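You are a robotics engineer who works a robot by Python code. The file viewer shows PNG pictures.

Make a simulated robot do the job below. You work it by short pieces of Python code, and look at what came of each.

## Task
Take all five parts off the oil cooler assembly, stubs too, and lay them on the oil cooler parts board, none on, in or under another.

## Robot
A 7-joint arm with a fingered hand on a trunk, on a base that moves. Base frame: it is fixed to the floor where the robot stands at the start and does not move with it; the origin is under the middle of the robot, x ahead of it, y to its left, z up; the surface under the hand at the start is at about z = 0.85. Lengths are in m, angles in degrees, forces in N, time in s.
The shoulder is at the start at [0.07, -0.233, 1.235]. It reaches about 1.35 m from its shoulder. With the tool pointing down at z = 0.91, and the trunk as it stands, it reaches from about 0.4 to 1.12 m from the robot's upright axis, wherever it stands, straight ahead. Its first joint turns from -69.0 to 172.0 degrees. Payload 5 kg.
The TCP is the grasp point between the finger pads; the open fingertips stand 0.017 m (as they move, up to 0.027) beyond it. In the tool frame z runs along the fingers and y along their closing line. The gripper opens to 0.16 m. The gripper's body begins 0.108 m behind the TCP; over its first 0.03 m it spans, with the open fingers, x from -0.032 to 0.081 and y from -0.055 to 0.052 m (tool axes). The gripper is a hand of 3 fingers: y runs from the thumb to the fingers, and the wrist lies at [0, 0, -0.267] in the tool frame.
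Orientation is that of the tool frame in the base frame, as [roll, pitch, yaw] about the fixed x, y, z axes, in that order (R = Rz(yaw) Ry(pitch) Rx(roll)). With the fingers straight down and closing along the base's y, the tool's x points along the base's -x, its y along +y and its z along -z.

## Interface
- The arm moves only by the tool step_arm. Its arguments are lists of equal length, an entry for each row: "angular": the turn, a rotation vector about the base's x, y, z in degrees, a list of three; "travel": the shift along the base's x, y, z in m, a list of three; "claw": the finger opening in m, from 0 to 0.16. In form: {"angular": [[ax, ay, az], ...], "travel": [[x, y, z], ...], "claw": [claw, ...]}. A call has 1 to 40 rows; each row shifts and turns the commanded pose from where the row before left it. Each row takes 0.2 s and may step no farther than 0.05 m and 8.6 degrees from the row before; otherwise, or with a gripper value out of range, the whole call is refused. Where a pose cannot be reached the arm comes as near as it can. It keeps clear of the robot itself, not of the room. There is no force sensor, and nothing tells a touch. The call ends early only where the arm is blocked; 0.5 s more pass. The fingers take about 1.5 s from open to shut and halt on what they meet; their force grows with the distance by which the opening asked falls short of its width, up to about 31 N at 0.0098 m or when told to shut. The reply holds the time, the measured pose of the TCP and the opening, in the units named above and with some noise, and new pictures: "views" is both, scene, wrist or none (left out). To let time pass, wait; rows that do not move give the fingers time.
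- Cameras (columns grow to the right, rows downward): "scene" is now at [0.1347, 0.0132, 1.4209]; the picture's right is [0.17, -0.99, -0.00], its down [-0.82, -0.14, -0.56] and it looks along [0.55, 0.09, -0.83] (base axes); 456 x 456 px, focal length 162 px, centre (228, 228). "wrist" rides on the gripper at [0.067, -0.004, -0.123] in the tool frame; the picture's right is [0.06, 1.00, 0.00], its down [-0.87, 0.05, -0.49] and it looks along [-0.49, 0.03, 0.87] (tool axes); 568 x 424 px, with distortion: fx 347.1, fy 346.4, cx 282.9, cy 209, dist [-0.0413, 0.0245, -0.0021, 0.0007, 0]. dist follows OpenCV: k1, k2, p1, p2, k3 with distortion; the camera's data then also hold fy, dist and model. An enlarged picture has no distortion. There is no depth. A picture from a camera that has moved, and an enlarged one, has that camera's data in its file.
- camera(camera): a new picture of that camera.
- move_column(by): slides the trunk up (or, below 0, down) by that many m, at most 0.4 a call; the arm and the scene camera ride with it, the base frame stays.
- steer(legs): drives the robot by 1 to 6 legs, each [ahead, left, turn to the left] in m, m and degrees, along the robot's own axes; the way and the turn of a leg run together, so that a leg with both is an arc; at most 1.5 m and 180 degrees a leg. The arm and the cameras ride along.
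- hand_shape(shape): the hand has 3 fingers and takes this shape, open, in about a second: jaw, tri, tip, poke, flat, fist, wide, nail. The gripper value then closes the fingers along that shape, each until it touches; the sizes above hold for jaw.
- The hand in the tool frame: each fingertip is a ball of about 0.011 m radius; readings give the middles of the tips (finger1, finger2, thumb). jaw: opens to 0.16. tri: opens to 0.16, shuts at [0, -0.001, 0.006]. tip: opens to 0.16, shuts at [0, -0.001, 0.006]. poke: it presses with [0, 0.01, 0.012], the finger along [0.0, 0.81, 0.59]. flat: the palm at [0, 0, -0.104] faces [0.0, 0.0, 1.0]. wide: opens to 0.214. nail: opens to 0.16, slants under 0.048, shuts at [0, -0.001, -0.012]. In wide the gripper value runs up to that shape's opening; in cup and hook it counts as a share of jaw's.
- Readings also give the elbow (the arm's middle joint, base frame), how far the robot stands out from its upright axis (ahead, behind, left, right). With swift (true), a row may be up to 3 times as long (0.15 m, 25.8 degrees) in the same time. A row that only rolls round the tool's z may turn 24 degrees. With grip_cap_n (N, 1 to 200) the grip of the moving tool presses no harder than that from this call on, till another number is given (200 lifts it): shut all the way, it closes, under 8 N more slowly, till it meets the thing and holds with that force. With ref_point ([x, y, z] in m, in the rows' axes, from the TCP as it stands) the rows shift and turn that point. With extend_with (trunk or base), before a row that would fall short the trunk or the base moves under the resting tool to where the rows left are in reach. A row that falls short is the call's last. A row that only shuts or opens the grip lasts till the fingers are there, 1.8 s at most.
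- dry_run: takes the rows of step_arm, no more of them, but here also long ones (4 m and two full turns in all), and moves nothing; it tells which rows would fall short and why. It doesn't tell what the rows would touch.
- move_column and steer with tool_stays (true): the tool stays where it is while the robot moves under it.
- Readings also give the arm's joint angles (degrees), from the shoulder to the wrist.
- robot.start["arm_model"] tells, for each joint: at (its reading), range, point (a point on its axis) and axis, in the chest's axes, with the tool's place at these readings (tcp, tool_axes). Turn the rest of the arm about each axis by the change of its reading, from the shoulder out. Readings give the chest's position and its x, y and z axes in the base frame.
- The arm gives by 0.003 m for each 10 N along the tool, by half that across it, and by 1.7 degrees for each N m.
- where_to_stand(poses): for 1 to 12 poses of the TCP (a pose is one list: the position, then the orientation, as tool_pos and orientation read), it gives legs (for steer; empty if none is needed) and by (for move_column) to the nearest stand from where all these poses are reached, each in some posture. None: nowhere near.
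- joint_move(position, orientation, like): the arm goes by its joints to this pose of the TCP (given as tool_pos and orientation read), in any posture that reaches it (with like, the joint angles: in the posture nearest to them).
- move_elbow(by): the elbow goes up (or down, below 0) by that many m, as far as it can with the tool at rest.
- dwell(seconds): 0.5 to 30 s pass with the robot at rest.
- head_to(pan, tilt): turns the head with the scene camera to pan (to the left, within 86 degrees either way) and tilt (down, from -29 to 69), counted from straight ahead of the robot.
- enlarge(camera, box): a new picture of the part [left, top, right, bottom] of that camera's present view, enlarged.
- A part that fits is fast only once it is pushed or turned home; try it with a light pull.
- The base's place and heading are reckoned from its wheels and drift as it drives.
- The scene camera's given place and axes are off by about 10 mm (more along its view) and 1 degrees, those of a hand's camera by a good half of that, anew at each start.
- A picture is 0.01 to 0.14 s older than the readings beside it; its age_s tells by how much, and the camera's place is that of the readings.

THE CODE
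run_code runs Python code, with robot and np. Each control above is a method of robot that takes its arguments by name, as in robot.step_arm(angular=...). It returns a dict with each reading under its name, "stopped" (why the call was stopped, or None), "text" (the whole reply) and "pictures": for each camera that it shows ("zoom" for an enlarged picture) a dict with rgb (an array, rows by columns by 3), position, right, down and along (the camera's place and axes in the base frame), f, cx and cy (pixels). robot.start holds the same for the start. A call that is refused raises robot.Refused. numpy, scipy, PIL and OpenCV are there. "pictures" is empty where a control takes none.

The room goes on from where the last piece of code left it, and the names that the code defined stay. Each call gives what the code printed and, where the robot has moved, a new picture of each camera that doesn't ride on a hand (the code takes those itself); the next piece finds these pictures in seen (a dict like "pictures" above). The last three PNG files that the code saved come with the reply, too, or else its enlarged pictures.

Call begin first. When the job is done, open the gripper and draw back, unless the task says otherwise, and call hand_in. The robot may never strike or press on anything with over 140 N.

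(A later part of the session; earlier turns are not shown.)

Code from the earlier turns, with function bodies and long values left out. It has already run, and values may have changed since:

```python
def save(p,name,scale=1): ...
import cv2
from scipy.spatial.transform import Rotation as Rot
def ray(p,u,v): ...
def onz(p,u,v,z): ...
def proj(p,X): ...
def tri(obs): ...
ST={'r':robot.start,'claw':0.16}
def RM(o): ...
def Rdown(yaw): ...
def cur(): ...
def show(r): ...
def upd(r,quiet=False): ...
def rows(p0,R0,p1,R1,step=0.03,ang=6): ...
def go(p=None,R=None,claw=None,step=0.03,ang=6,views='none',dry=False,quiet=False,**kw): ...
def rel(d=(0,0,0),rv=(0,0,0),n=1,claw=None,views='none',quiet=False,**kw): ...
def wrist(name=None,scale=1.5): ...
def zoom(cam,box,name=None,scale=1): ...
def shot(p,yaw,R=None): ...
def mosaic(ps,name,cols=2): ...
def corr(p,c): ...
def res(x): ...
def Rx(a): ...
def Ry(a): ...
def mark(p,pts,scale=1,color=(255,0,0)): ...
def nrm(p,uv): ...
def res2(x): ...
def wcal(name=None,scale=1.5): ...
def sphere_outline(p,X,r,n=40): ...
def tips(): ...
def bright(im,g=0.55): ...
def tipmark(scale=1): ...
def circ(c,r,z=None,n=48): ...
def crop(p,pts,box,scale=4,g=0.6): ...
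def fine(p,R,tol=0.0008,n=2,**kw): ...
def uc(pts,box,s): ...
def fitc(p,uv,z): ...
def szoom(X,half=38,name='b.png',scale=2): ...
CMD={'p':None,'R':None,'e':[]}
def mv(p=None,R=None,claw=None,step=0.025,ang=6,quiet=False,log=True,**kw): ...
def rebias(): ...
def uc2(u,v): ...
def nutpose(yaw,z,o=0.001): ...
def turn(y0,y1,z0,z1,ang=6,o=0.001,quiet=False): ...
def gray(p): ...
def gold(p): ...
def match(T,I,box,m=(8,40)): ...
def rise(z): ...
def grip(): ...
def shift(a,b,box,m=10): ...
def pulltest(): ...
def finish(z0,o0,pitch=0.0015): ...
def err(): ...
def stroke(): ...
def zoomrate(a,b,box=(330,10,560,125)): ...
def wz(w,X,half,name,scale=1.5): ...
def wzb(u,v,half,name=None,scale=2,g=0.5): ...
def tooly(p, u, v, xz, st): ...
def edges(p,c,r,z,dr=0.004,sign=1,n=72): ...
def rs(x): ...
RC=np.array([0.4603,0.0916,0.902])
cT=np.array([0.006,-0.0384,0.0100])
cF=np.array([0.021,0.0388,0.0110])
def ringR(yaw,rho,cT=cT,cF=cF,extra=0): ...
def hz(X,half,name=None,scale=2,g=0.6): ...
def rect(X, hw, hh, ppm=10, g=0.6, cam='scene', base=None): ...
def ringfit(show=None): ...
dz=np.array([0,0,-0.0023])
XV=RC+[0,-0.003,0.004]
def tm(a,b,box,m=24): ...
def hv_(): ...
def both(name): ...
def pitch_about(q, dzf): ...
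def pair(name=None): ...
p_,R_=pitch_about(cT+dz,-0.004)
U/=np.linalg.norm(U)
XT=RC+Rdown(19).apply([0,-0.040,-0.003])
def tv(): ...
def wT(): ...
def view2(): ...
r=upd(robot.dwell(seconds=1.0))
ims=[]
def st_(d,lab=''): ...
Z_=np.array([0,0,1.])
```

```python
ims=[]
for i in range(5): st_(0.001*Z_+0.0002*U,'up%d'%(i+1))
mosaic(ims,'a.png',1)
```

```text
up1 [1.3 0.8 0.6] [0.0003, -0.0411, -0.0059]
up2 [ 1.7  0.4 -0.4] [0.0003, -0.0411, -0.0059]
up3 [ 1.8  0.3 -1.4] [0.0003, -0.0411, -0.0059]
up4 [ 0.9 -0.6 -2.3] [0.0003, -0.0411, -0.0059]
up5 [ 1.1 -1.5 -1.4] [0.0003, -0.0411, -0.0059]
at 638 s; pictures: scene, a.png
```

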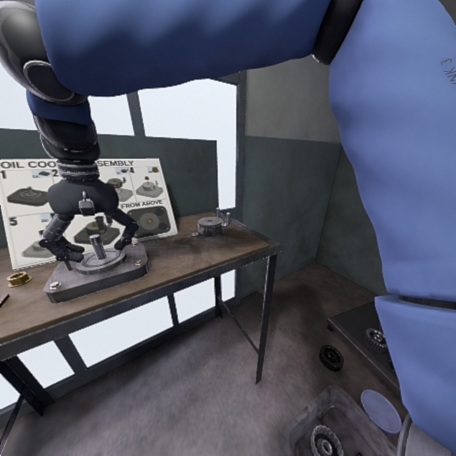

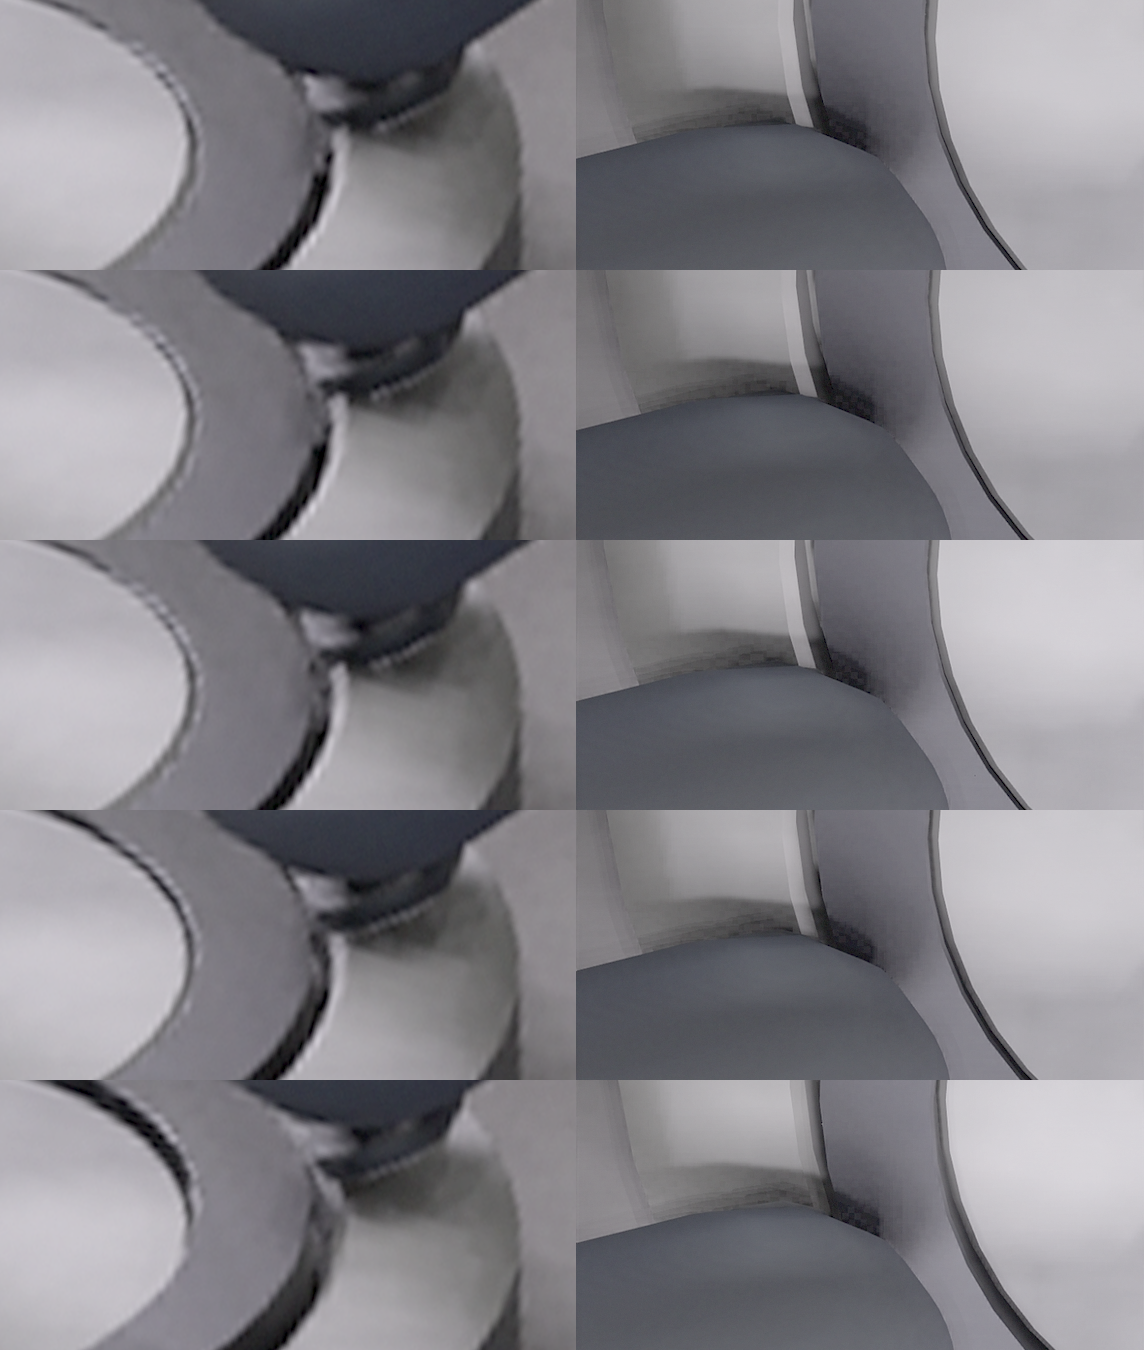

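```python
print(ST['r']['fingertips'],CMD['p'],U)
save(rect(XV,0.07,0.03,8),'a.png'); pair('b.png')
```

```text
[[0.0146, 0.0385, -0.0056], [-0.0151, 0.0397, -0.0056], [0.0003, -0.0411, -0.0059]] [0.4697 0.0954 0.9157] [-0.3583  0.9336  0.    ]
at 638 s; pictures: a.png, b.png
```

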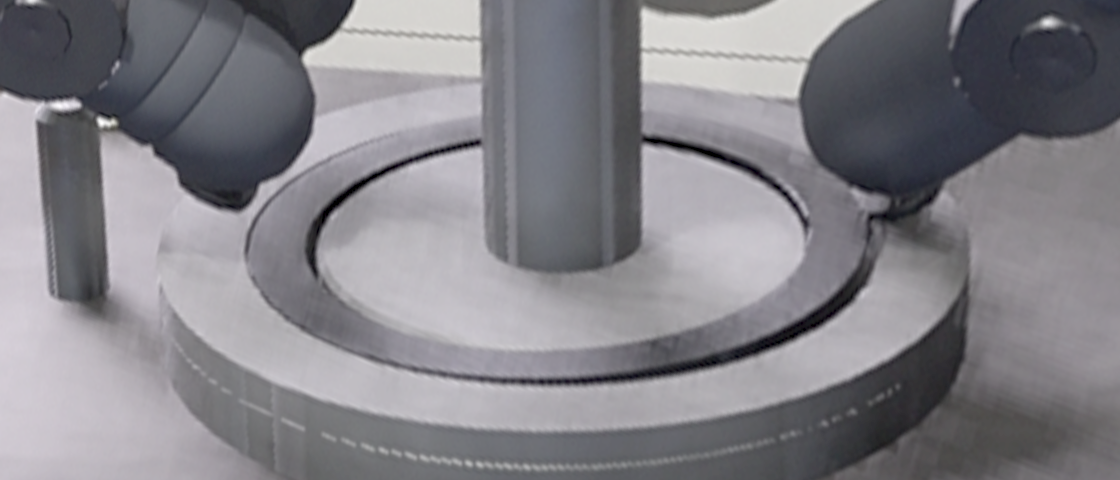

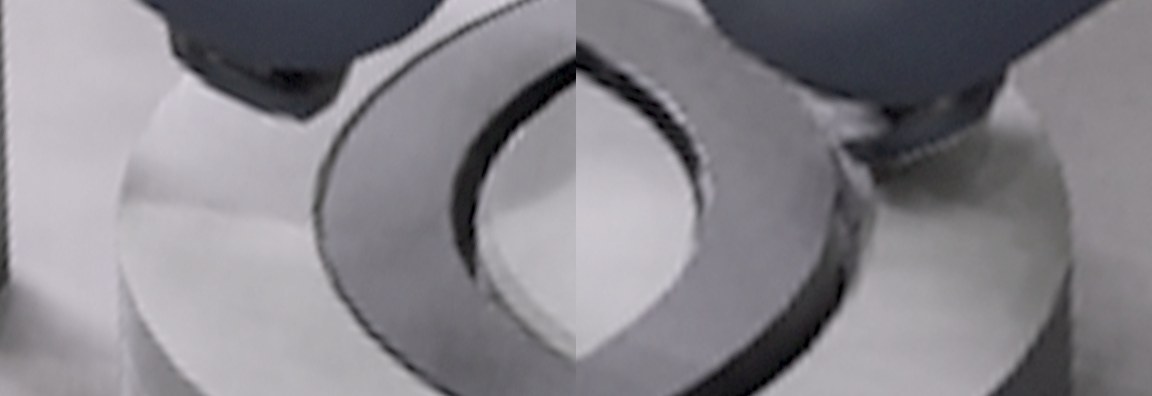

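```python
mv(CMD['p']-0.003*Z_,step=0.001,log=False); mv(CMD['p']-0.004*U,step=0.001,log=False); mv(CMD['p']+0.012*Z_,step=0.003,log=False)
mv(claw=0.064,log=False,quiet=True); robot.dwell(seconds=0.6); mv(claw=0.059,log=False,quiet=True); r=upd(robot.dwell(seconds=1.0)); print(r['fingertips'])
cT=np.array([0.0065,-0.0400,0.0092]); cF=np.array([0.0215,0.0405,0.0098]); mid=(cT+cF)/2
RR=ringR(9,22,cT,cF); print(RR.apply(cT),RR.apply(cF))
U=RR.apply(cF-cT); U/=np.linalg.norm(U); Vv=np.cross(U,Z_); print(U,Vv)
RC=np.array([0.4601,0.0917,0.9025])
pc=RC-RR.apply(mid)+0.001*Vv
mv(pc+0.014*Z_,RR,step=0.004,ang=3,log=False); mv(pc+0.005*Z_,step=0.003,log=False)
c,ct=ringfit('a.png'); save(rect(XV,0.07,0.03,8),'b.png')
P0,R=cur(); print('corners rel. centre (U,V,z)',[np.array([U,Vv,Z_])@(P0+R.apply(q)-c) for q in (cT,cF)])
```

```text
t 639.0 cmd [0.4697 0.0954 0.9127] err mm [ 2.2 -2.9 -0.2] deg [-0.6  -0.09 -0.27] open 0.0571 q [145.4, 16.1, -109.9, 112.2, -59.0, 38.0, 91.9]
t 640.3 cmd [0.4712 0.0916 0.9127] err mm [ 1.3 -1.1 -0.3] deg [-0.42  0.04 -0.23] open 0.0571 q [145.3, 16.3, -110.0, 112.3, -59.1, 37.9, 91.8]
t 641.7 cmd [0.4712 0.0916 0.9247] err mm [ 0.5 -0.8 -0.9] deg [-0.21 -0.03 -0.  ] open 0.0566 q [146.3, 16.3, -110.3, 111.6, -58.7, 39.1, 91.4]
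t 645.4 pos [0.4716, 0.0912, 0.9236] ori [174.8, 9.5, -170.8] open 0.0576 q [146.3, 16.3, -110.2, 111.7, -58.7, 39.1, 91.5] stopped None
[[0.0147, 0.0398, -0.004], [-0.0156, 0.0404, -0.0041], [-0.0006, -0.0404, -0.0053]]
[ 0.0042 -0.0389 -0.014 ] [-0.0231  0.0383 -0.014 ]
[-0.3333  0.9428  0.    ] [ 0.9428  0.3333 -0.    ]
t 646.9 cmd [0.4705 0.0923 0.9305] err mm [-0.4 -0.3 -0.2] deg [-0.06  0.09 -0.09] open 0.0576 q [148.8, 17.2, -108.4, 118.3, -58.6, 26.5, 97.4]
t 648.0 cmd [0.4705 0.0923 0.9215] err mm [-0.2 -0.7 -0.6] deg [ 0.02  0.21 -0.06] open 0.0576 q [148.7, 17.1, -109.2, 119.0, -57.7, 25.8, 98.0]
ring centre base [0.4592 0.0915 0.9037] r_in 0.0301 in tool [0.0166 0.0003 0.0122]
corners rel. centre (U,V,z) [array([-0.0415,  0.0013,  0.0034]), array([0.0404, 0.0014, 0.0035])]
at 649 s; pictures: scene, a.png, b.png
```

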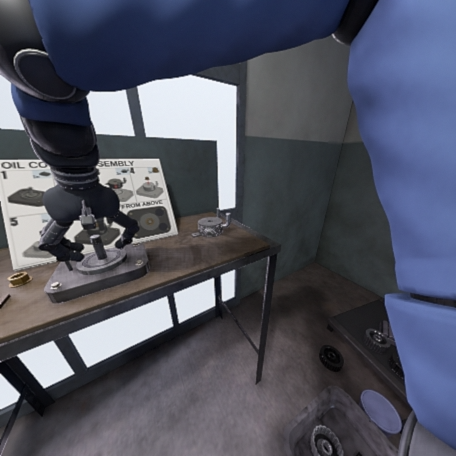

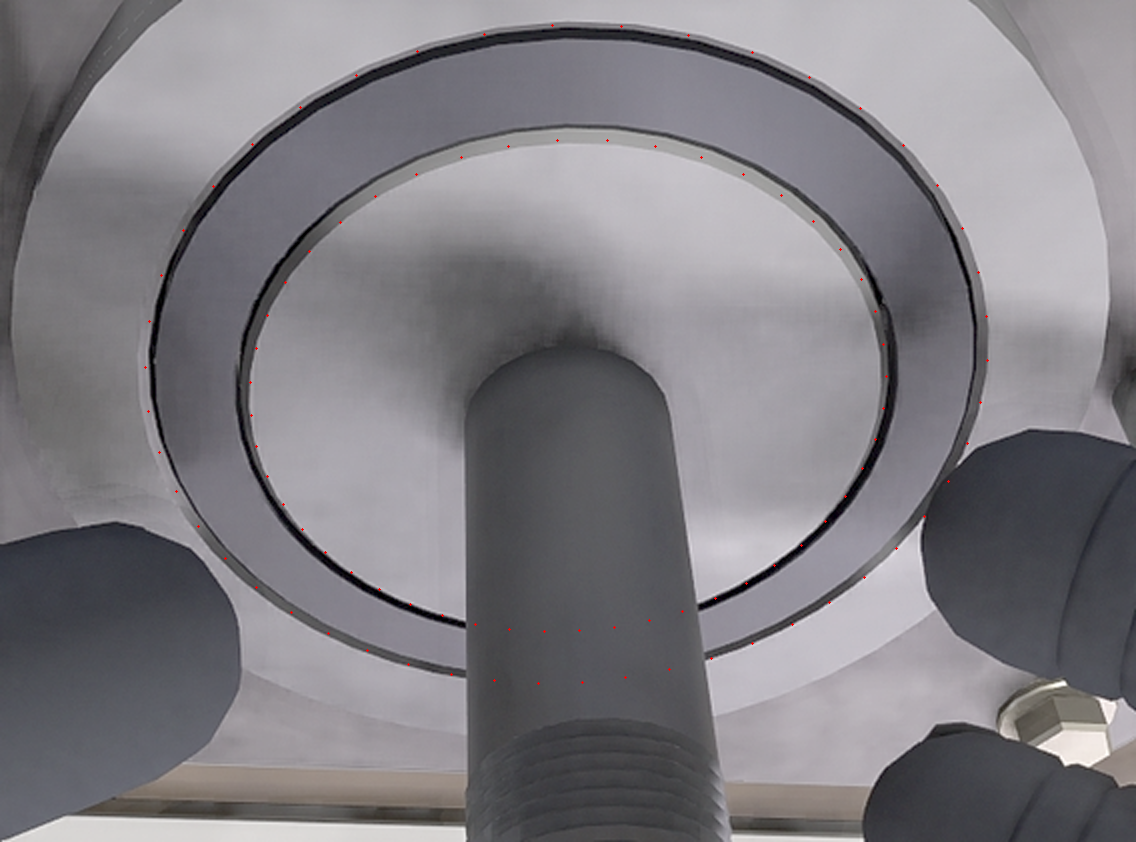

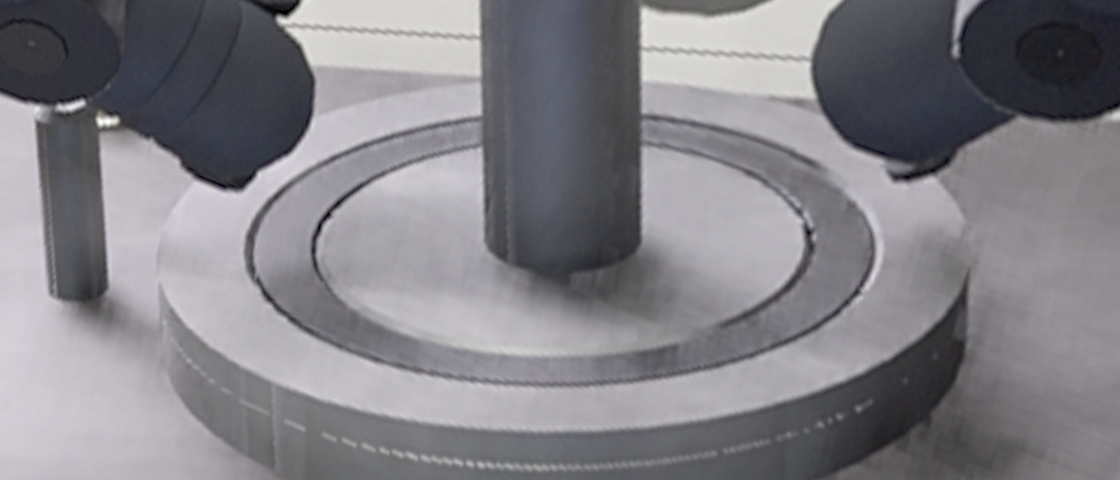

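```python
def nails(a,b,f0,t0):
    f=tm(a,b,(f0[0]-60,f0[1]-70,f0[0]+60,f0[1]-8),26); t=tm(a,b,(t0[0]-70,t0[1]-70,t0[0]+60,t0[1]-8),26)
    return (f0[0]+f[0],f0[1]+f[1]),(t0[0]+t[0],t0[1]+t[1]),f[2],t[2]
NF,NT=(240,190),(896,182); A_=hv_(); ims=[]
def step(d=np.zeros(3),lab='',R=None,p=None,wait=0.5,**kw):
    global NF,NT,A_
    mv(CMD['p']+d if p is None else p,R,step=0.001,log=False,quiet=True,**kw); r=upd(robot.dwell(seconds=wait),True); b=hv_()
    NF,NT,s1,s2=nails(A_,b,NF,NT); A_=b; ims.append(b)
    print(lab,CMD['p'],'F',NF,'T',NT,s1,s2,'open',r['opening'],'err',np.round(err()[:3]*1000,1))
step(-0.002*Z_+0.0003*U); step(-0.002*Z_); step(-0.001*Z_); step(-0.001*Z_); step(-0.001*Z_)
pair('b.png')
```

```text
[0.4704 0.0926 0.9195] F (238, 207) T (892, 199) 0.93 0.98 open 0.0576 err [-0.6  0.8 -0.2]
 [0.4704 0.0926 0.9175] F (237, 225) T (889, 216) 0.83 0.95 open 0.0576 err [ 0.1  0.6 -0.3]
 [0.4704 0.0926 0.9165] F (235, 230) T (888, 221) 0.96 0.95 open 0.0576 err [ 0.8  1.1 -1.1]
 [0.4704 0.0926 0.9155] F (238, 235) T (887, 224) 0.91 0.97 open 0.0582 err [ 0.2 -0.2 -0.6]
 [0.4704 0.0926 0.9145] F (236, 237) T (886, 225) 0.99 0.96 open 0.0583 err [0.1 0.2 0.1]
at 654 s; pictures: scene, b.png
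```

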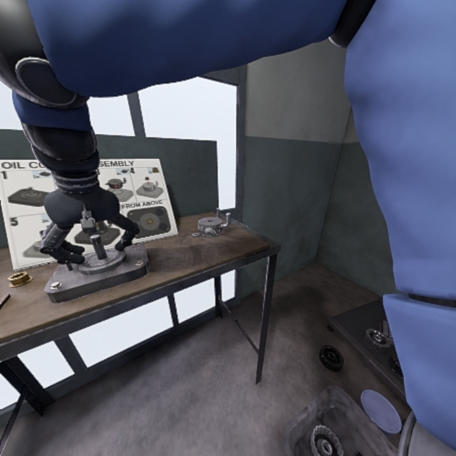

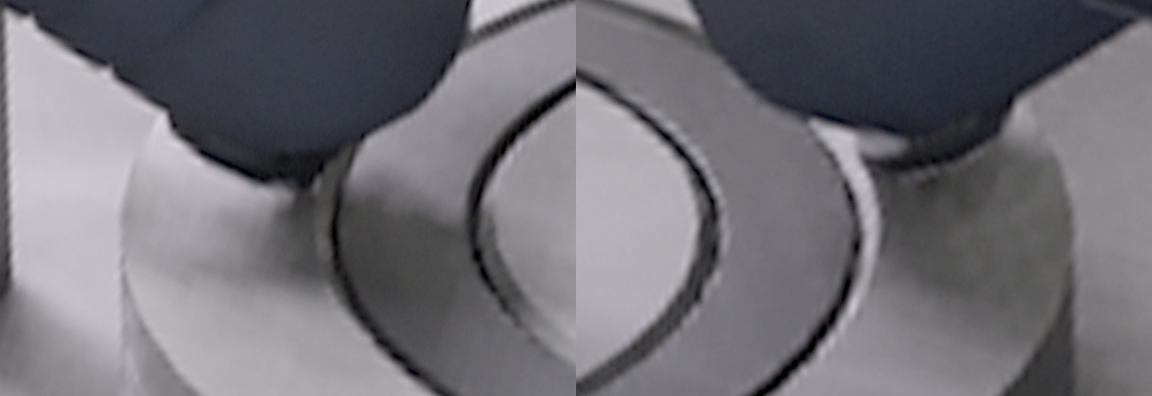

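```python
ims=[]
step(-0.002*Z_-0.0005*U,'press'); p1=pair()
step(lab='close',claw=0.0545,grip_cap_n=6,wait=1.0); print(ST['r']['fingertips']); p2=pair()
mosaic([p1,p2],'b.png',1)
```

```text
press [0.4706 0.0921 0.9125] F (242, 240) T (886, 226) 0.97 0.97 open 0.0581 err [-0.1 -0.2  1.7]
close [0.4706 0.0921 0.9125] F (242, 241) T (886, 228) 0.99 0.96 open 0.0574 err [ 0.8 -0.4  1.6]
[[0.0147, 0.0398, -0.004], [-0.0147, 0.0366, -0.005], [0.0, -0.0399, -0.0058]]
at 657 s; pictures: scene, b.png
```

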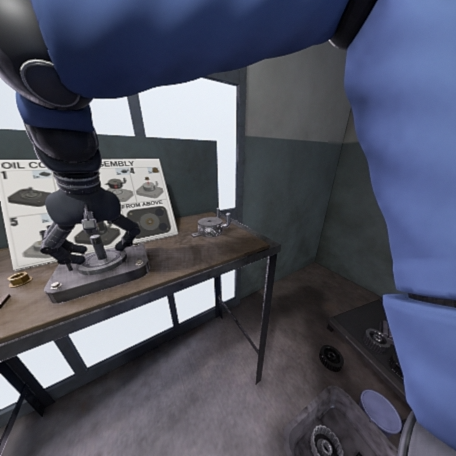

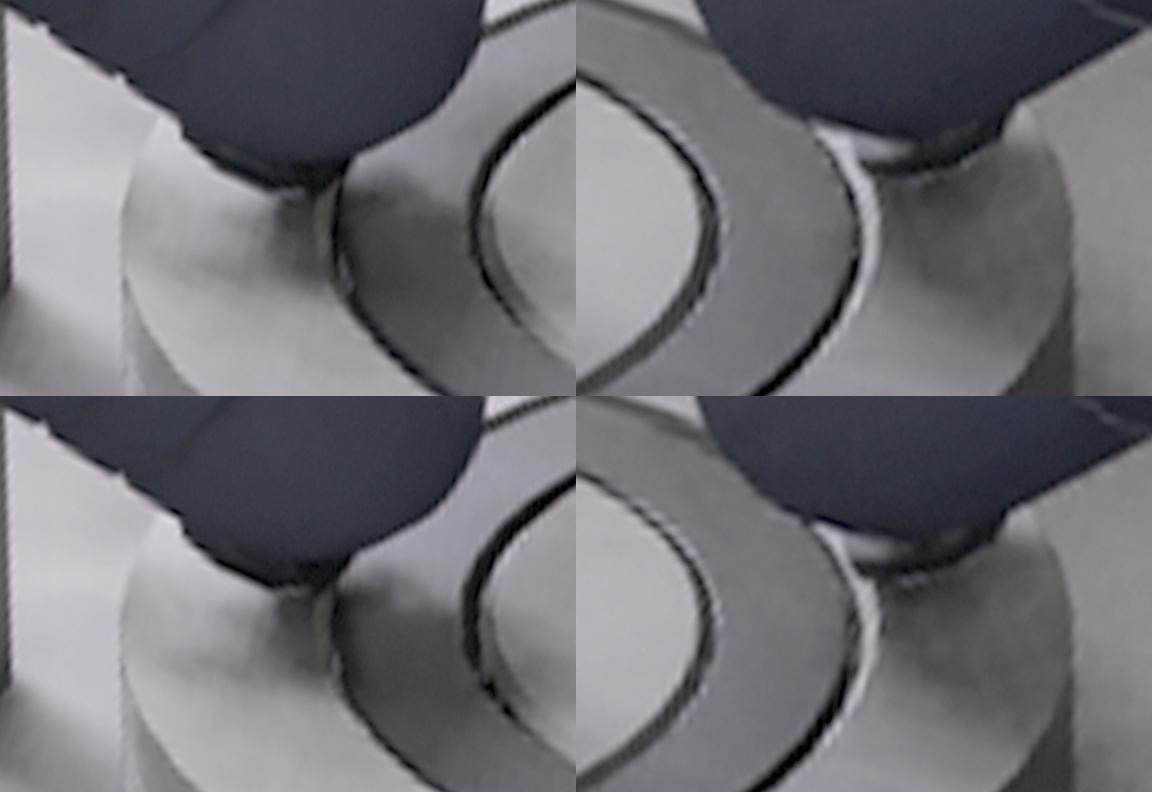

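```python
PP=[]
for i in range(5):
    step(0.001*Z_,'up%d'%(i+1)); PP.append({'rgb':pair()['rgb'][60:330]})
    if NT[0]-NF[0]<615: break
mosaic(PP,'b.png',1)
```

```text
up1 [0.4706 0.0921 0.9135] F (241, 240) T (885, 226) 0.99 0.98 open 0.0574 err [ 1.  -0.3  0.7]
up2 [0.4706 0.0921 0.9145] F (241, 237) T (883, 221) 0.99 0.98 open 0.0575 err [ 1.8  0.9 -0.4]
up3 [0.4706 0.0921 0.9155] F (243, 237) T (885, 219) 0.99 0.99 open 0.0574 err [ 1.8  0.4 -1.3]
up4 [0.4706 0.0921 0.9165] F (261, 218) T (887, 208) 0.96 0.93 open 0.0549 err [-0.   0.9 -1.8]
up5 [0.4706 0.0921 0.9175] F (269, 210) T (887, 199) 0.99 0.97 open 0.0549 err [ 2.4  0.4 -2.2]
at 664 s; pictures: scene, b.png
```

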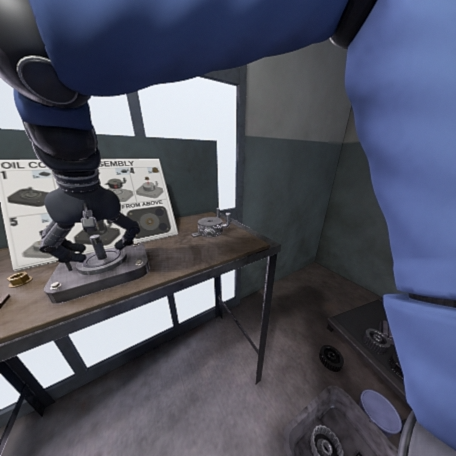

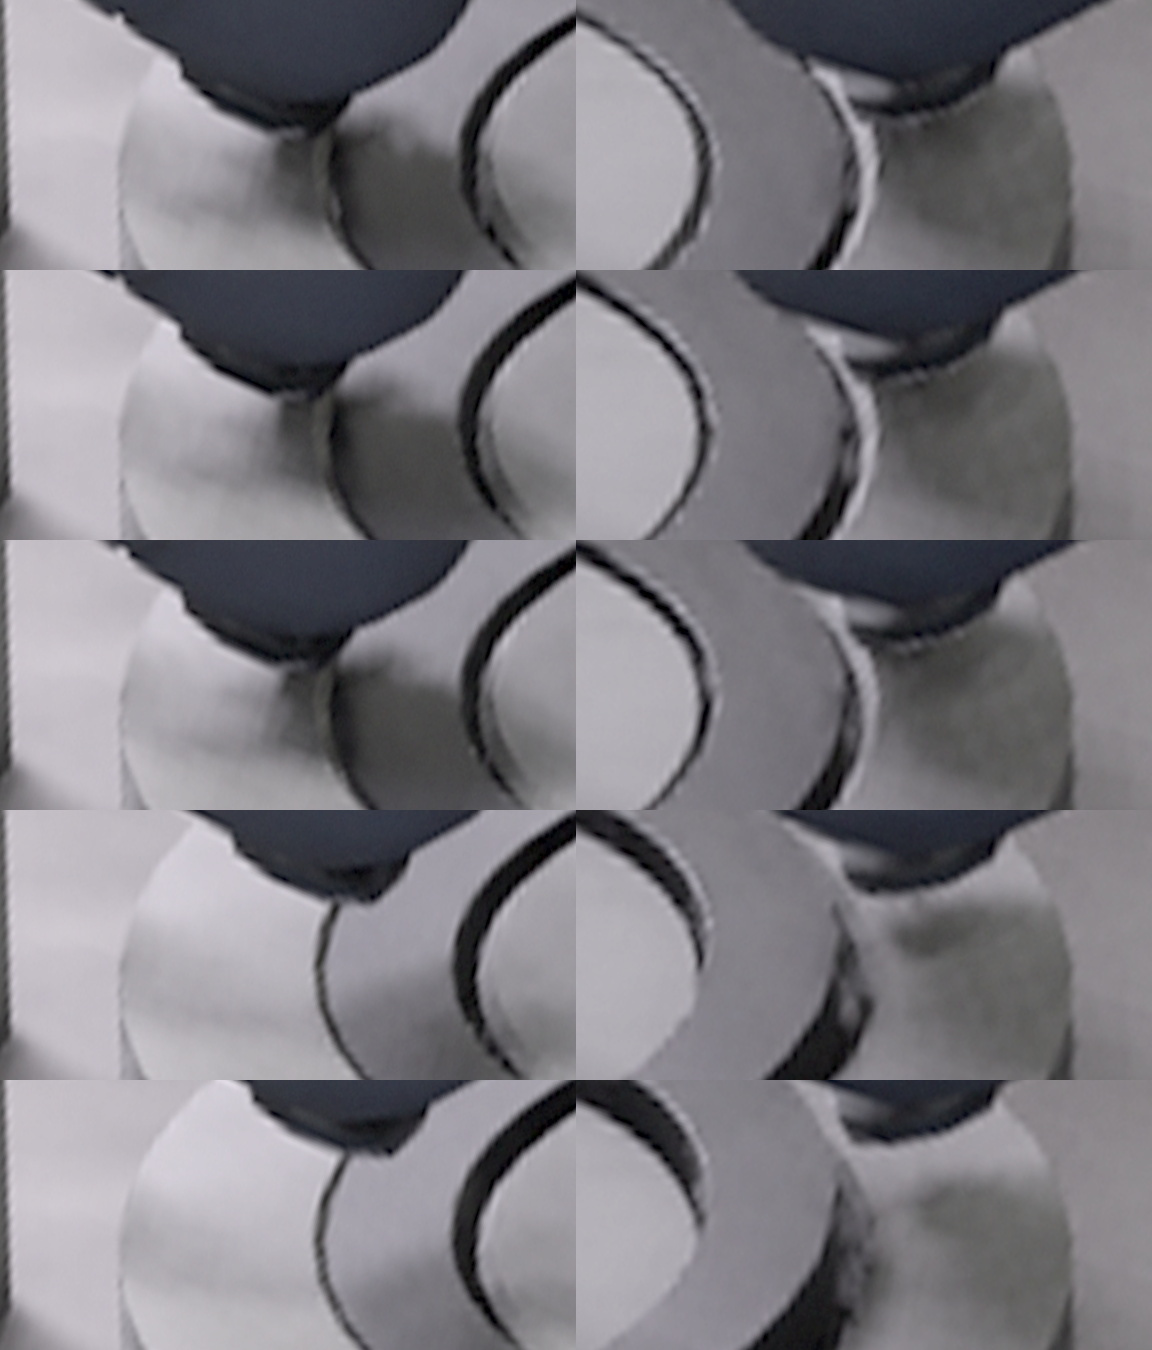

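```python
hB=0.0045
Bw=RC-0.0377*U+(hB-0.0004)*Z_
qT=CMD['R'].inv().apply(Bw-CMD['p']); print('thumb contact in tool (commanded)',qT)
XV2=RC+[0,-0.003,0.012]
def big(): return rect(XV2,0.07,0.036,8)
def raiseB(h1,n=None):
    global hB,Bw
    n=n or max(1,int(abs(h1-hB)/0.0012)); A=[];T=[]
    f=lambda h:(0.0764-np.sqrt(0.0764**2-h*h))*U+h*Z_
    hs=np.linspace(hB,h1,n+1)
    T=[list(map(float,f(b)-f(a))) for a,b in zip(hs[:-1],hs[1:])]
    r=robot.step_arm(angular=[[0,0,0]]*n,travel=T,claw=[ST['claw']]*n,views='none'); upd(r,True)
    d=f(h1)-f(hB); CMD['p']=CMD['p']+d; Bw=Bw+d; hB=h1; r=upd(robot.dwell(seconds=0.5),True); print('h',h1,r['opening'],r['fingertips'],np.round(err()[:3]*1000,1))
raiseB(0.008); i1=big(); raiseB(0.013); i2=big(); mosaic([i1,i2],'a.png',1)
```

```text
thumb contact in tool (commanded) [ 0.0069 -0.0365  0.006 ]
h 0.008 0.0549 [[0.0154, 0.038, -0.0058], [-0.0148, 0.0377, -0.0066], [0.0004, -0.0394, -0.0076]] [ 0.6 -0.4 -0.8]
h 0.013 0.0549 [[0.0154, 0.038, -0.0058], [-0.0148, 0.0377, -0.0066], [0.0001, -0.0408, -0.0072]] [ 0.4 -1.1 -0.8]
at 667 s; pictures: scene, a.png
```

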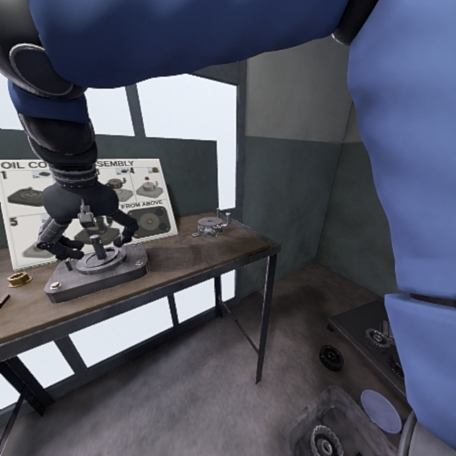

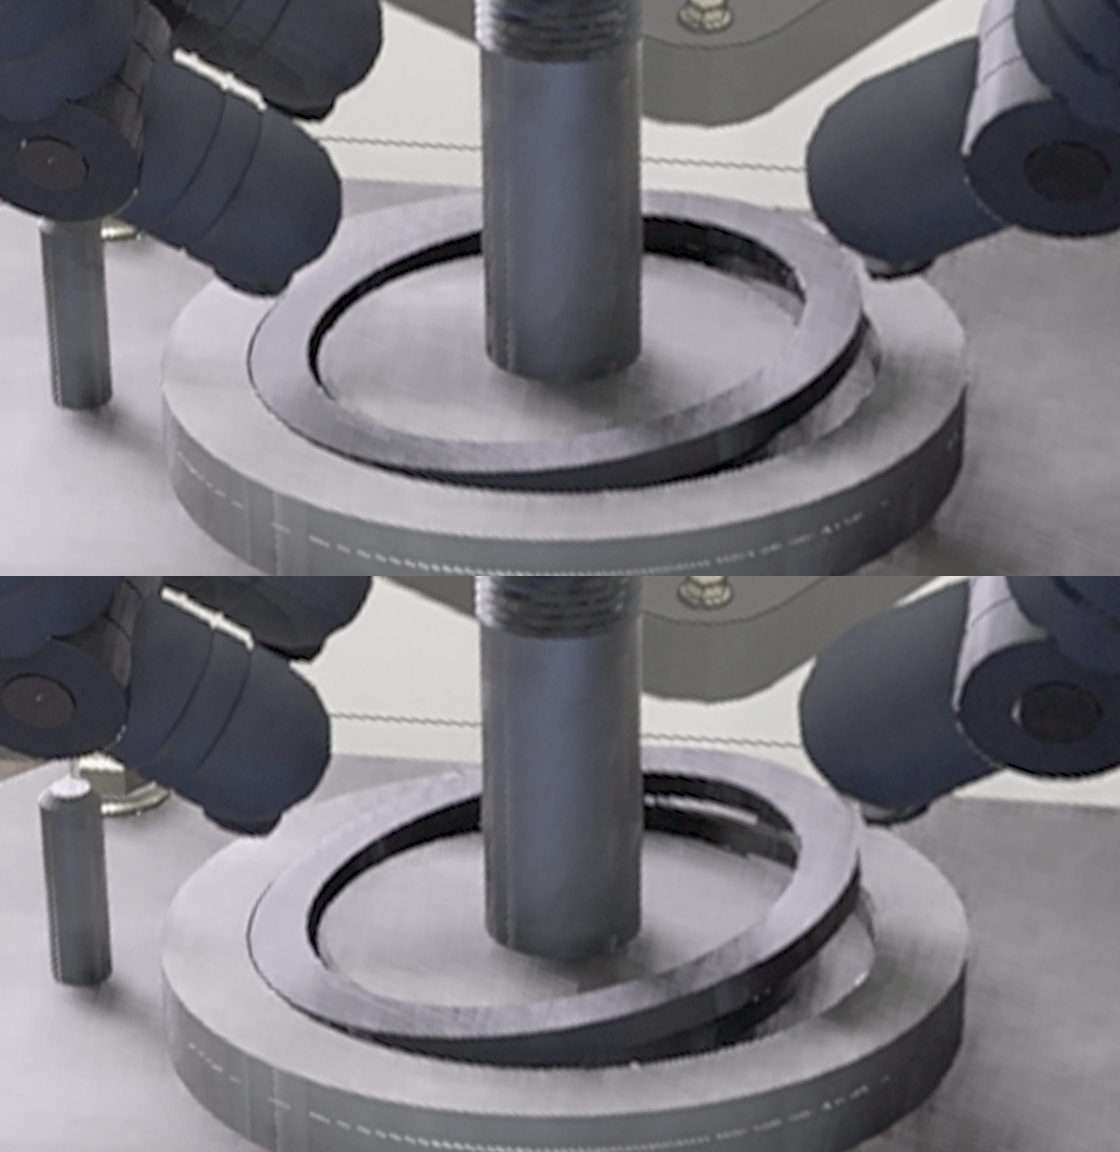

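```python
def about(Pw,rv_deg,n,extra=np.zeros(3)):
    Q=Rot.from_rotvec(np.array(rv_deg)/n,degrees=True); p,R=CMD['p'].copy(),CMD['R']; A=[];T=[]; Pw=Pw.copy()
    for i in range(n):
        p2=Pw+Q.apply(p-Pw)+extra/n; Pw=Pw+extra/n; A.append([float(x)/n for x in rv_deg]); T.append(list(map(float,p2-p))); p=p2; R=Q*R
    r=robot.step_arm(angular=A,travel=T,claw=[ST['claw']]*n,views='none'); upd(r,True); CMD['p'],CMD['R']=p,R
    r=upd(robot.dwell(seconds=0.5),True); print(r['opening'],r['fingertips'],np.round(err()*[1000,1000,1000,1,1,1],1),r['joint angles'])
about(Bw,[0,0,-10],10); i1=big()
about(Bw,[0,0,-10],10); i2=big(); mosaic([i1,i2],'a.png',1)
w=wcal(); save({'rgb':bright(wzb(283,170,150,None)['rgb'],0.6)},'b.png',2)
```

```text
0.0546 [[0.0154, 0.038, -0.0058], [-0.0148, 0.0377, -0.0066], [0.0001, -0.0406, -0.0073]] [ 1.8 -0.2 -0.  -0.2 -0.1 -0.2] [149.3, 14.4, -109.2, 117.1, -61.0, 26.7, 106.4]
0.0549 [[0.0154, 0.038, -0.0058], [-0.0148, 0.0377, -0.0066], [0.0003, -0.0397, -0.0071]] [ 0.2  0.7 -0.8 -0.4  0.2  0.3] [149.3, 11.9, -109.3, 115.2, -64.5, 27.9, 114.1]
at 673 s; pictures: scene, a.png, b.png
```

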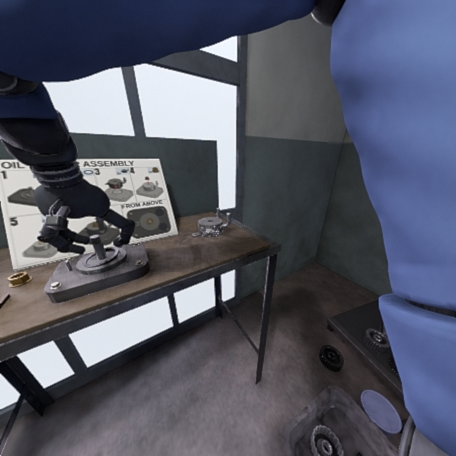

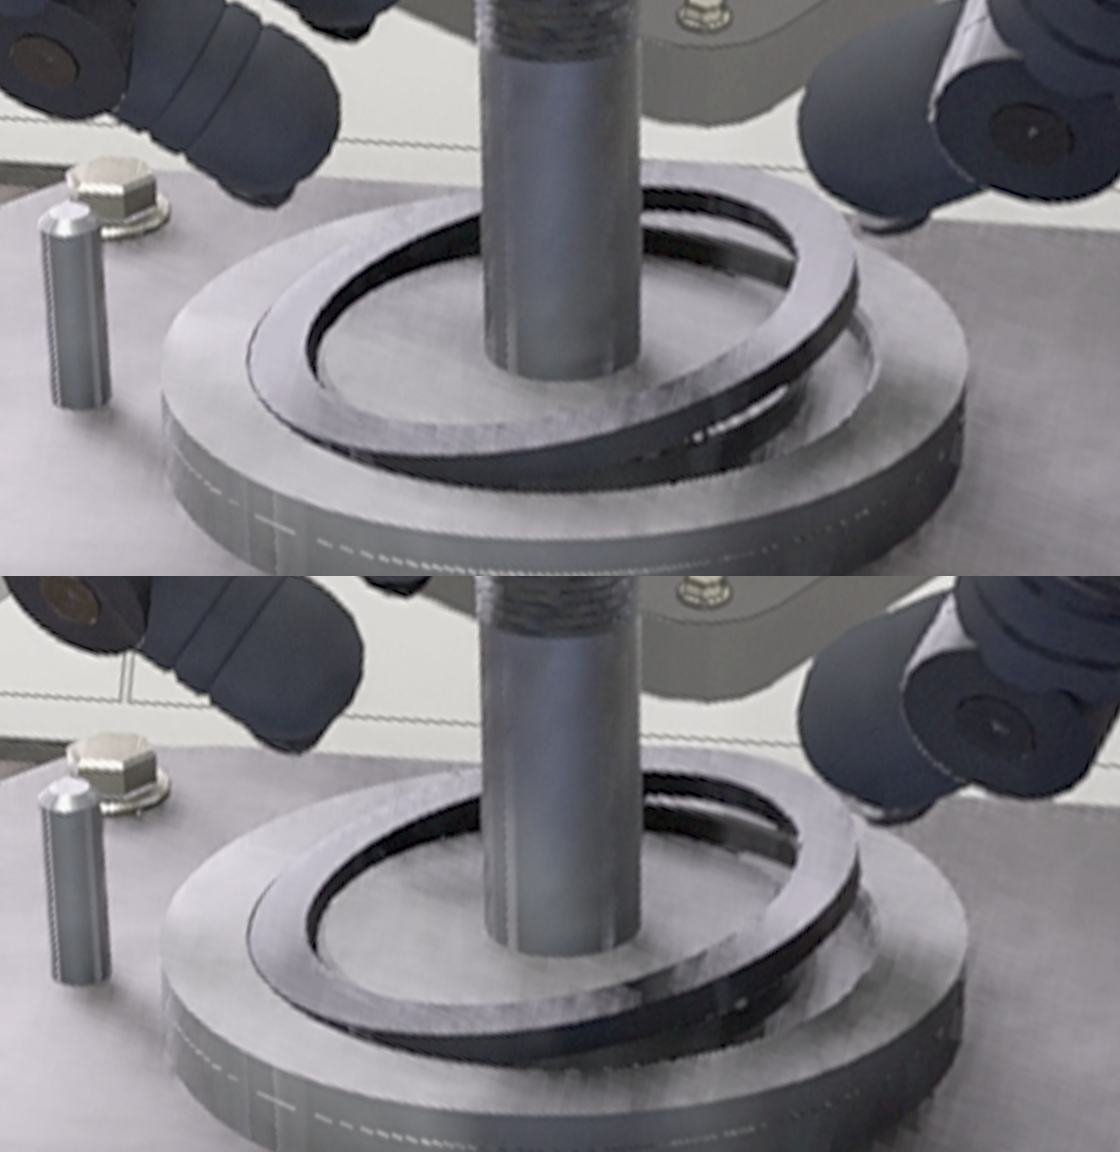

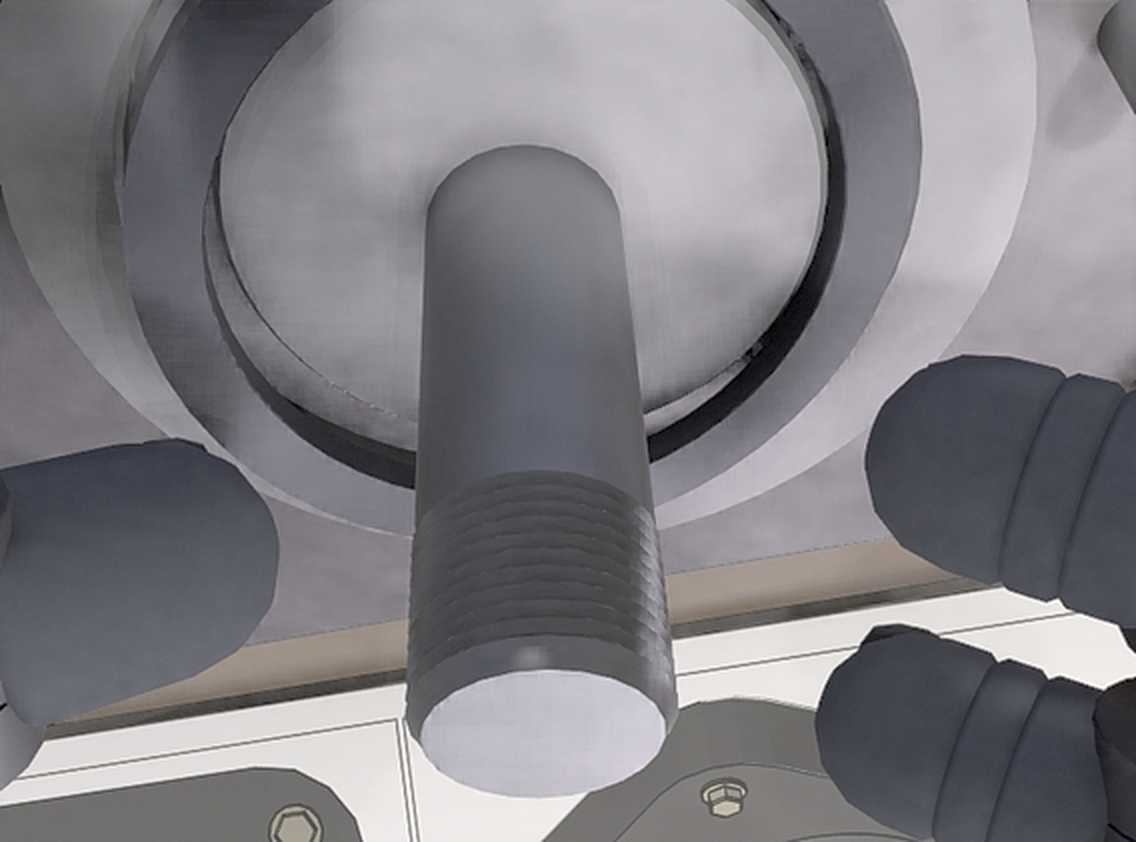

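```python
qF=RR.inv().apply(RC+0.0358*U+0.0038*Z_-np.array([0.4706,0.0921,0.9175])); print('qF',qF)
def Fw(): return CMD['p']+CMD['R'].apply(qF)
def uvz(X): d=X-RC; return np.array([d@U,d@Vv,d[2]])
def rep(X):
    a=uvz(X); return 'r %.1f phi %.1f z %.1f'%(np.hypot(a[0],a[1])*1000,np.degrees(np.arctan2(a[1],a[0])),a[2]*1000)
print(rep(Fw()),rep(Bw))
def plan(h,dyaw,zf):
    f=lambda h:(0.0764-np.sqrt(0.0764**2-h*h))*U+h*Z_
    d=f(h)-f(hB); B=Bw+d; v=Rot.from_euler('z',dyaw,degrees=True).apply(Fw()-Bw); L=np.linalg.norm(v)
    zz=RC[2]+zf-B[2]; vh=v[:2]/np.linalg.norm(v[:2])*np.sqrt(L*L-zz*zz); return B+np.r_[vh,zz]
for h in (0.016,0.019,0.022):
    for dy in (0,-2,-4): print(h,dy,rep(plan(h,dy,0)))
```

```text
qF [0.0204 0.0357 0.0068]
r 41.0 phi 37.9 z 12.3 r 36.7 phi 180.0 z 12.6
0.016 0 r 39.9 phi 38.1 z 0.0
0.016 -2 r 40.7 phi 41.5 z 0.0
0.016 -4 r 41.5 phi 44.7 z 0.0
0.019 0 r 39.8 phi 37.8 z 0.0
0.019 -2 r 40.5 phi 41.1 z 0.0
0.019 -4 r 41.4 phi 44.4 z 0.0
0.022 0 r 39.6 phi 37.4 z 0.0
0.022 -2 r 40.4 phi 40.8 z 0.0
0.022 -4 r 41.2 phi 44.0 z 0.0
at 673 s; pictures: none, as the robot has not moved
```

```python
raiseB(0.020)
def pitch_to(zf,n=None):
    v=Fw()-Bw; L=np.linalg.norm(v); a0=np.arcsin(v[2]/L); a1=np.arcsin((RC[2]+zf-Bw[2])/L)
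    axis=np.cross(v,Z_); axis/=np.linalg.norm(axis); da=np.degrees(a1-a0)
    about(Bw,axis*da,n or max(1,int(abs(da)/0.8))); print(rep(Fw()))
about(Bw,[0,0,-1.5],2)
pitch_to(0.010); i1=big(); pitch_to(0.003); i2=big(); mosaic([i1,i2],'a.png',1)
save({'rgb':bright(wzb(283,170,150,None)['rgb'],0.6)},'b.png',2)
```

```text
h 0.02 0.0549 [[0.0154, 0.038, -0.0058], [-0.0148, 0.0377, -0.0066], [0.0003, -0.0397, -0.0071]] [ 0.5 -0.1 -1.3]
0.0549 [[0.0154, 0.038, -0.0058], [-0.0148, 0.0377, -0.0066], [0.0001, -0.0396, -0.0073]] [-0.7 -0.6 -0.9 -0.2  0.2 -0.2] [150.1, 11.4, -109.7, 114.5, -64.5, 28.9, 115.3]
0.0549 [[0.0154, 0.038, -0.0058], [-0.0148, 0.0377, -0.0066], [0.0001, -0.0396, -0.0073]] [ 0.9 -0.9 -1.1 -0.4 -0.1 -0. ] [151.4, 6.3, -111.3, 112.1, -68.2, 31.4, 111.7]
r 42.2 phi 39.3 z 10.0
0.0549 [[0.0154, 0.038, -0.0058], [-0.0148, 0.0377, -0.0066], [0.0001, -0.0396, -0.0073]] [-0.   0.6 -0.3 -0.2 -0.1 -0.1] [152.2, 2.4, -112.7, 110.2, -70.9, 33.3, 108.7]
r 41.0 phi 39.8 z 3.0
at 680 s; pictures: scene, a.png, b.png
```

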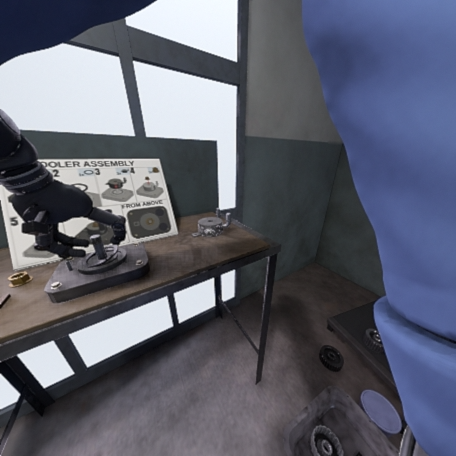

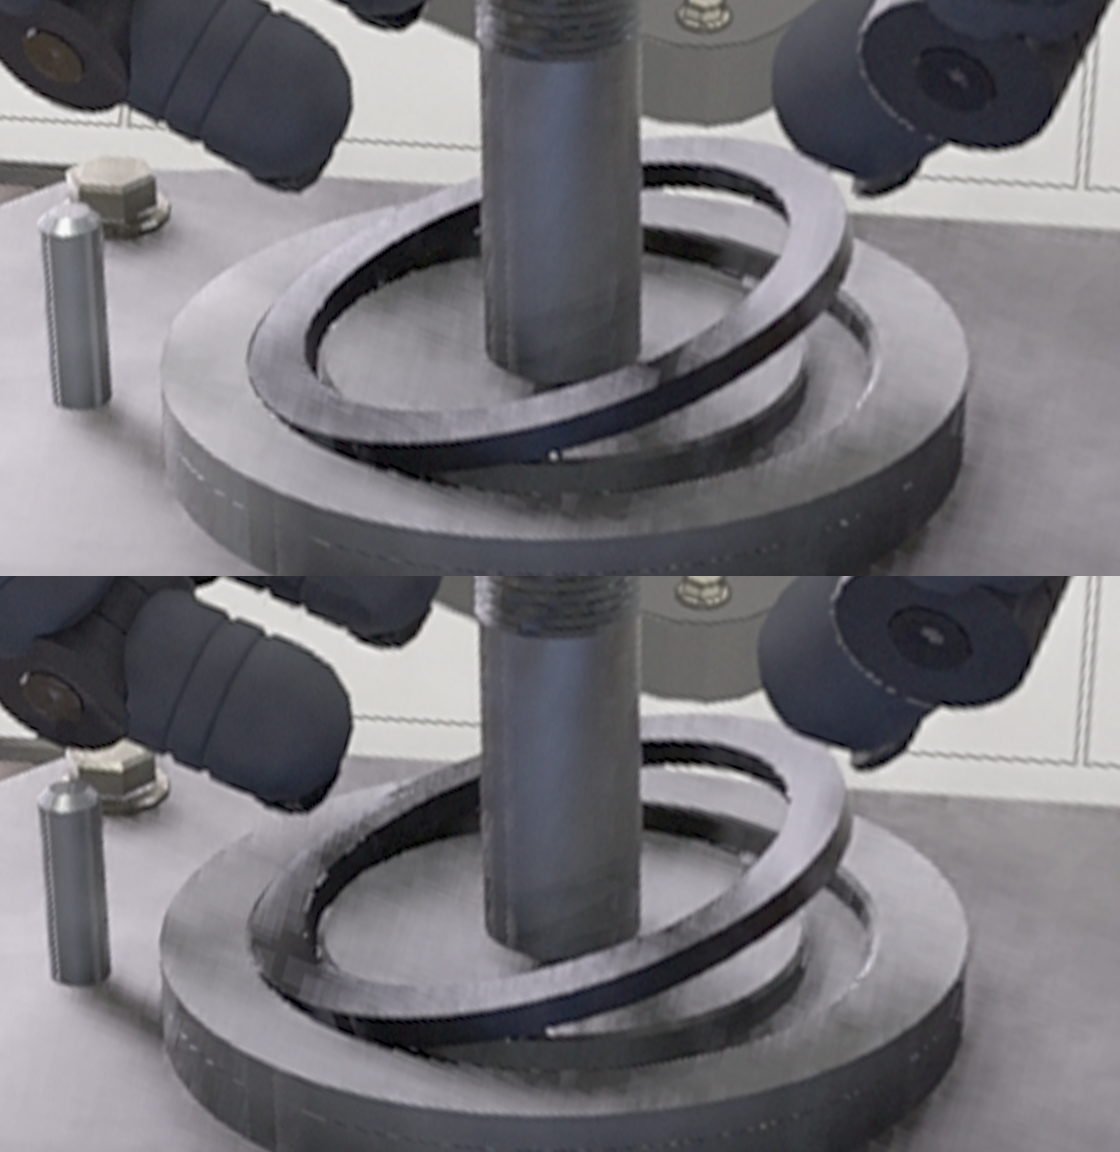

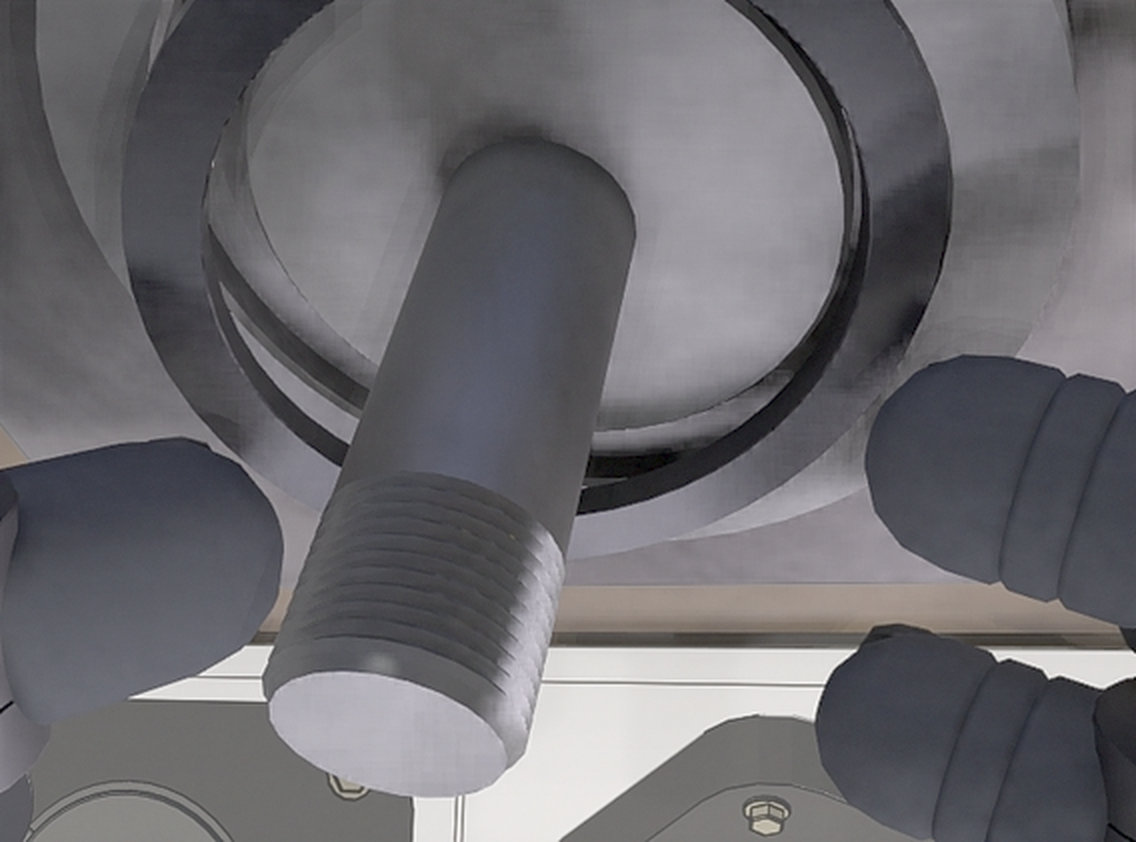

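```python
raiseB(0.0245); pitch_to(0.003); about(Bw,[0,0,2.0],2); print(rep(Fw()))
XF=RC+0.031*U+0.022*Vv+[0,-0.002,0.0]
def fv():
    a=rect(XF,0.018,0.012,16)['rgb']; b=bright(wzb(372,150,48,None)['rgb'],0.5)[20:404]; return {'rgb':np.hstack([a,b])}
ims=[fv()]
pitch_to(0.001); ims.append(fv())
pitch_to(-0.0005); ims.append(fv())
mosaic(ims,'a.png',1)
```

```text
h 0.0245 0.0549 [[0.0154, 0.038, -0.0058], [-0.0148, 0.0377, -0.0066], [-0.0003, -0.0394, -0.008]] [ 0.2 -0.  -0.8]
0.0549 [[0.0154, 0.038, -0.0058], [-0.0148, 0.0377, -0.0066], [0.0, -0.0387, -0.0082]] [-0.4 -0.8 -1.  -0.4 -0.1 -0.2] [153.4, -0.4, -114.0, 108.6, -72.4, 35.1, 106.3]
r 40.9 phi 39.1 z 3.0
0.0549 [[0.0154, 0.038, -0.0058], [-0.0148, 0.0377, -0.0066], [-0.0004, -0.0397, -0.0065]] [ 1.3 -1.  -0.3 -0.4  0.  -0.1] [153.5, 0.1, -113.7, 109.2, -71.9, 34.6, 105.0]
r 40.2 phi 35.8 z 3.0
0.0549 [[0.0154, 0.038, -0.0058], [-0.0148, 0.0377, -0.0066], [-0.0004, -0.0397, -0.0065]] [ 0.8 -0.5 -1.   0.  -0.2  0. ] [153.7, -0.8, -114.0, 109.0, -72.3, 34.7, 104.4]
r 39.6 phi 36.1 z 1.0
0.0549 [[0.0151, 0.0381, -0.0061], [-0.0148, 0.0377, -0.0066], [-0.0004, -0.0397, -0.0065]] [ 0.7  0.1 -1.5 -0.2 -0.1 -0.4] [153.9, -1.8, -114.4, 108.5, -73.1, 35.2, 103.7]
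r 39.1 phi 36.3 z -0.5
at 687 s; pictures: scene, a.png
```

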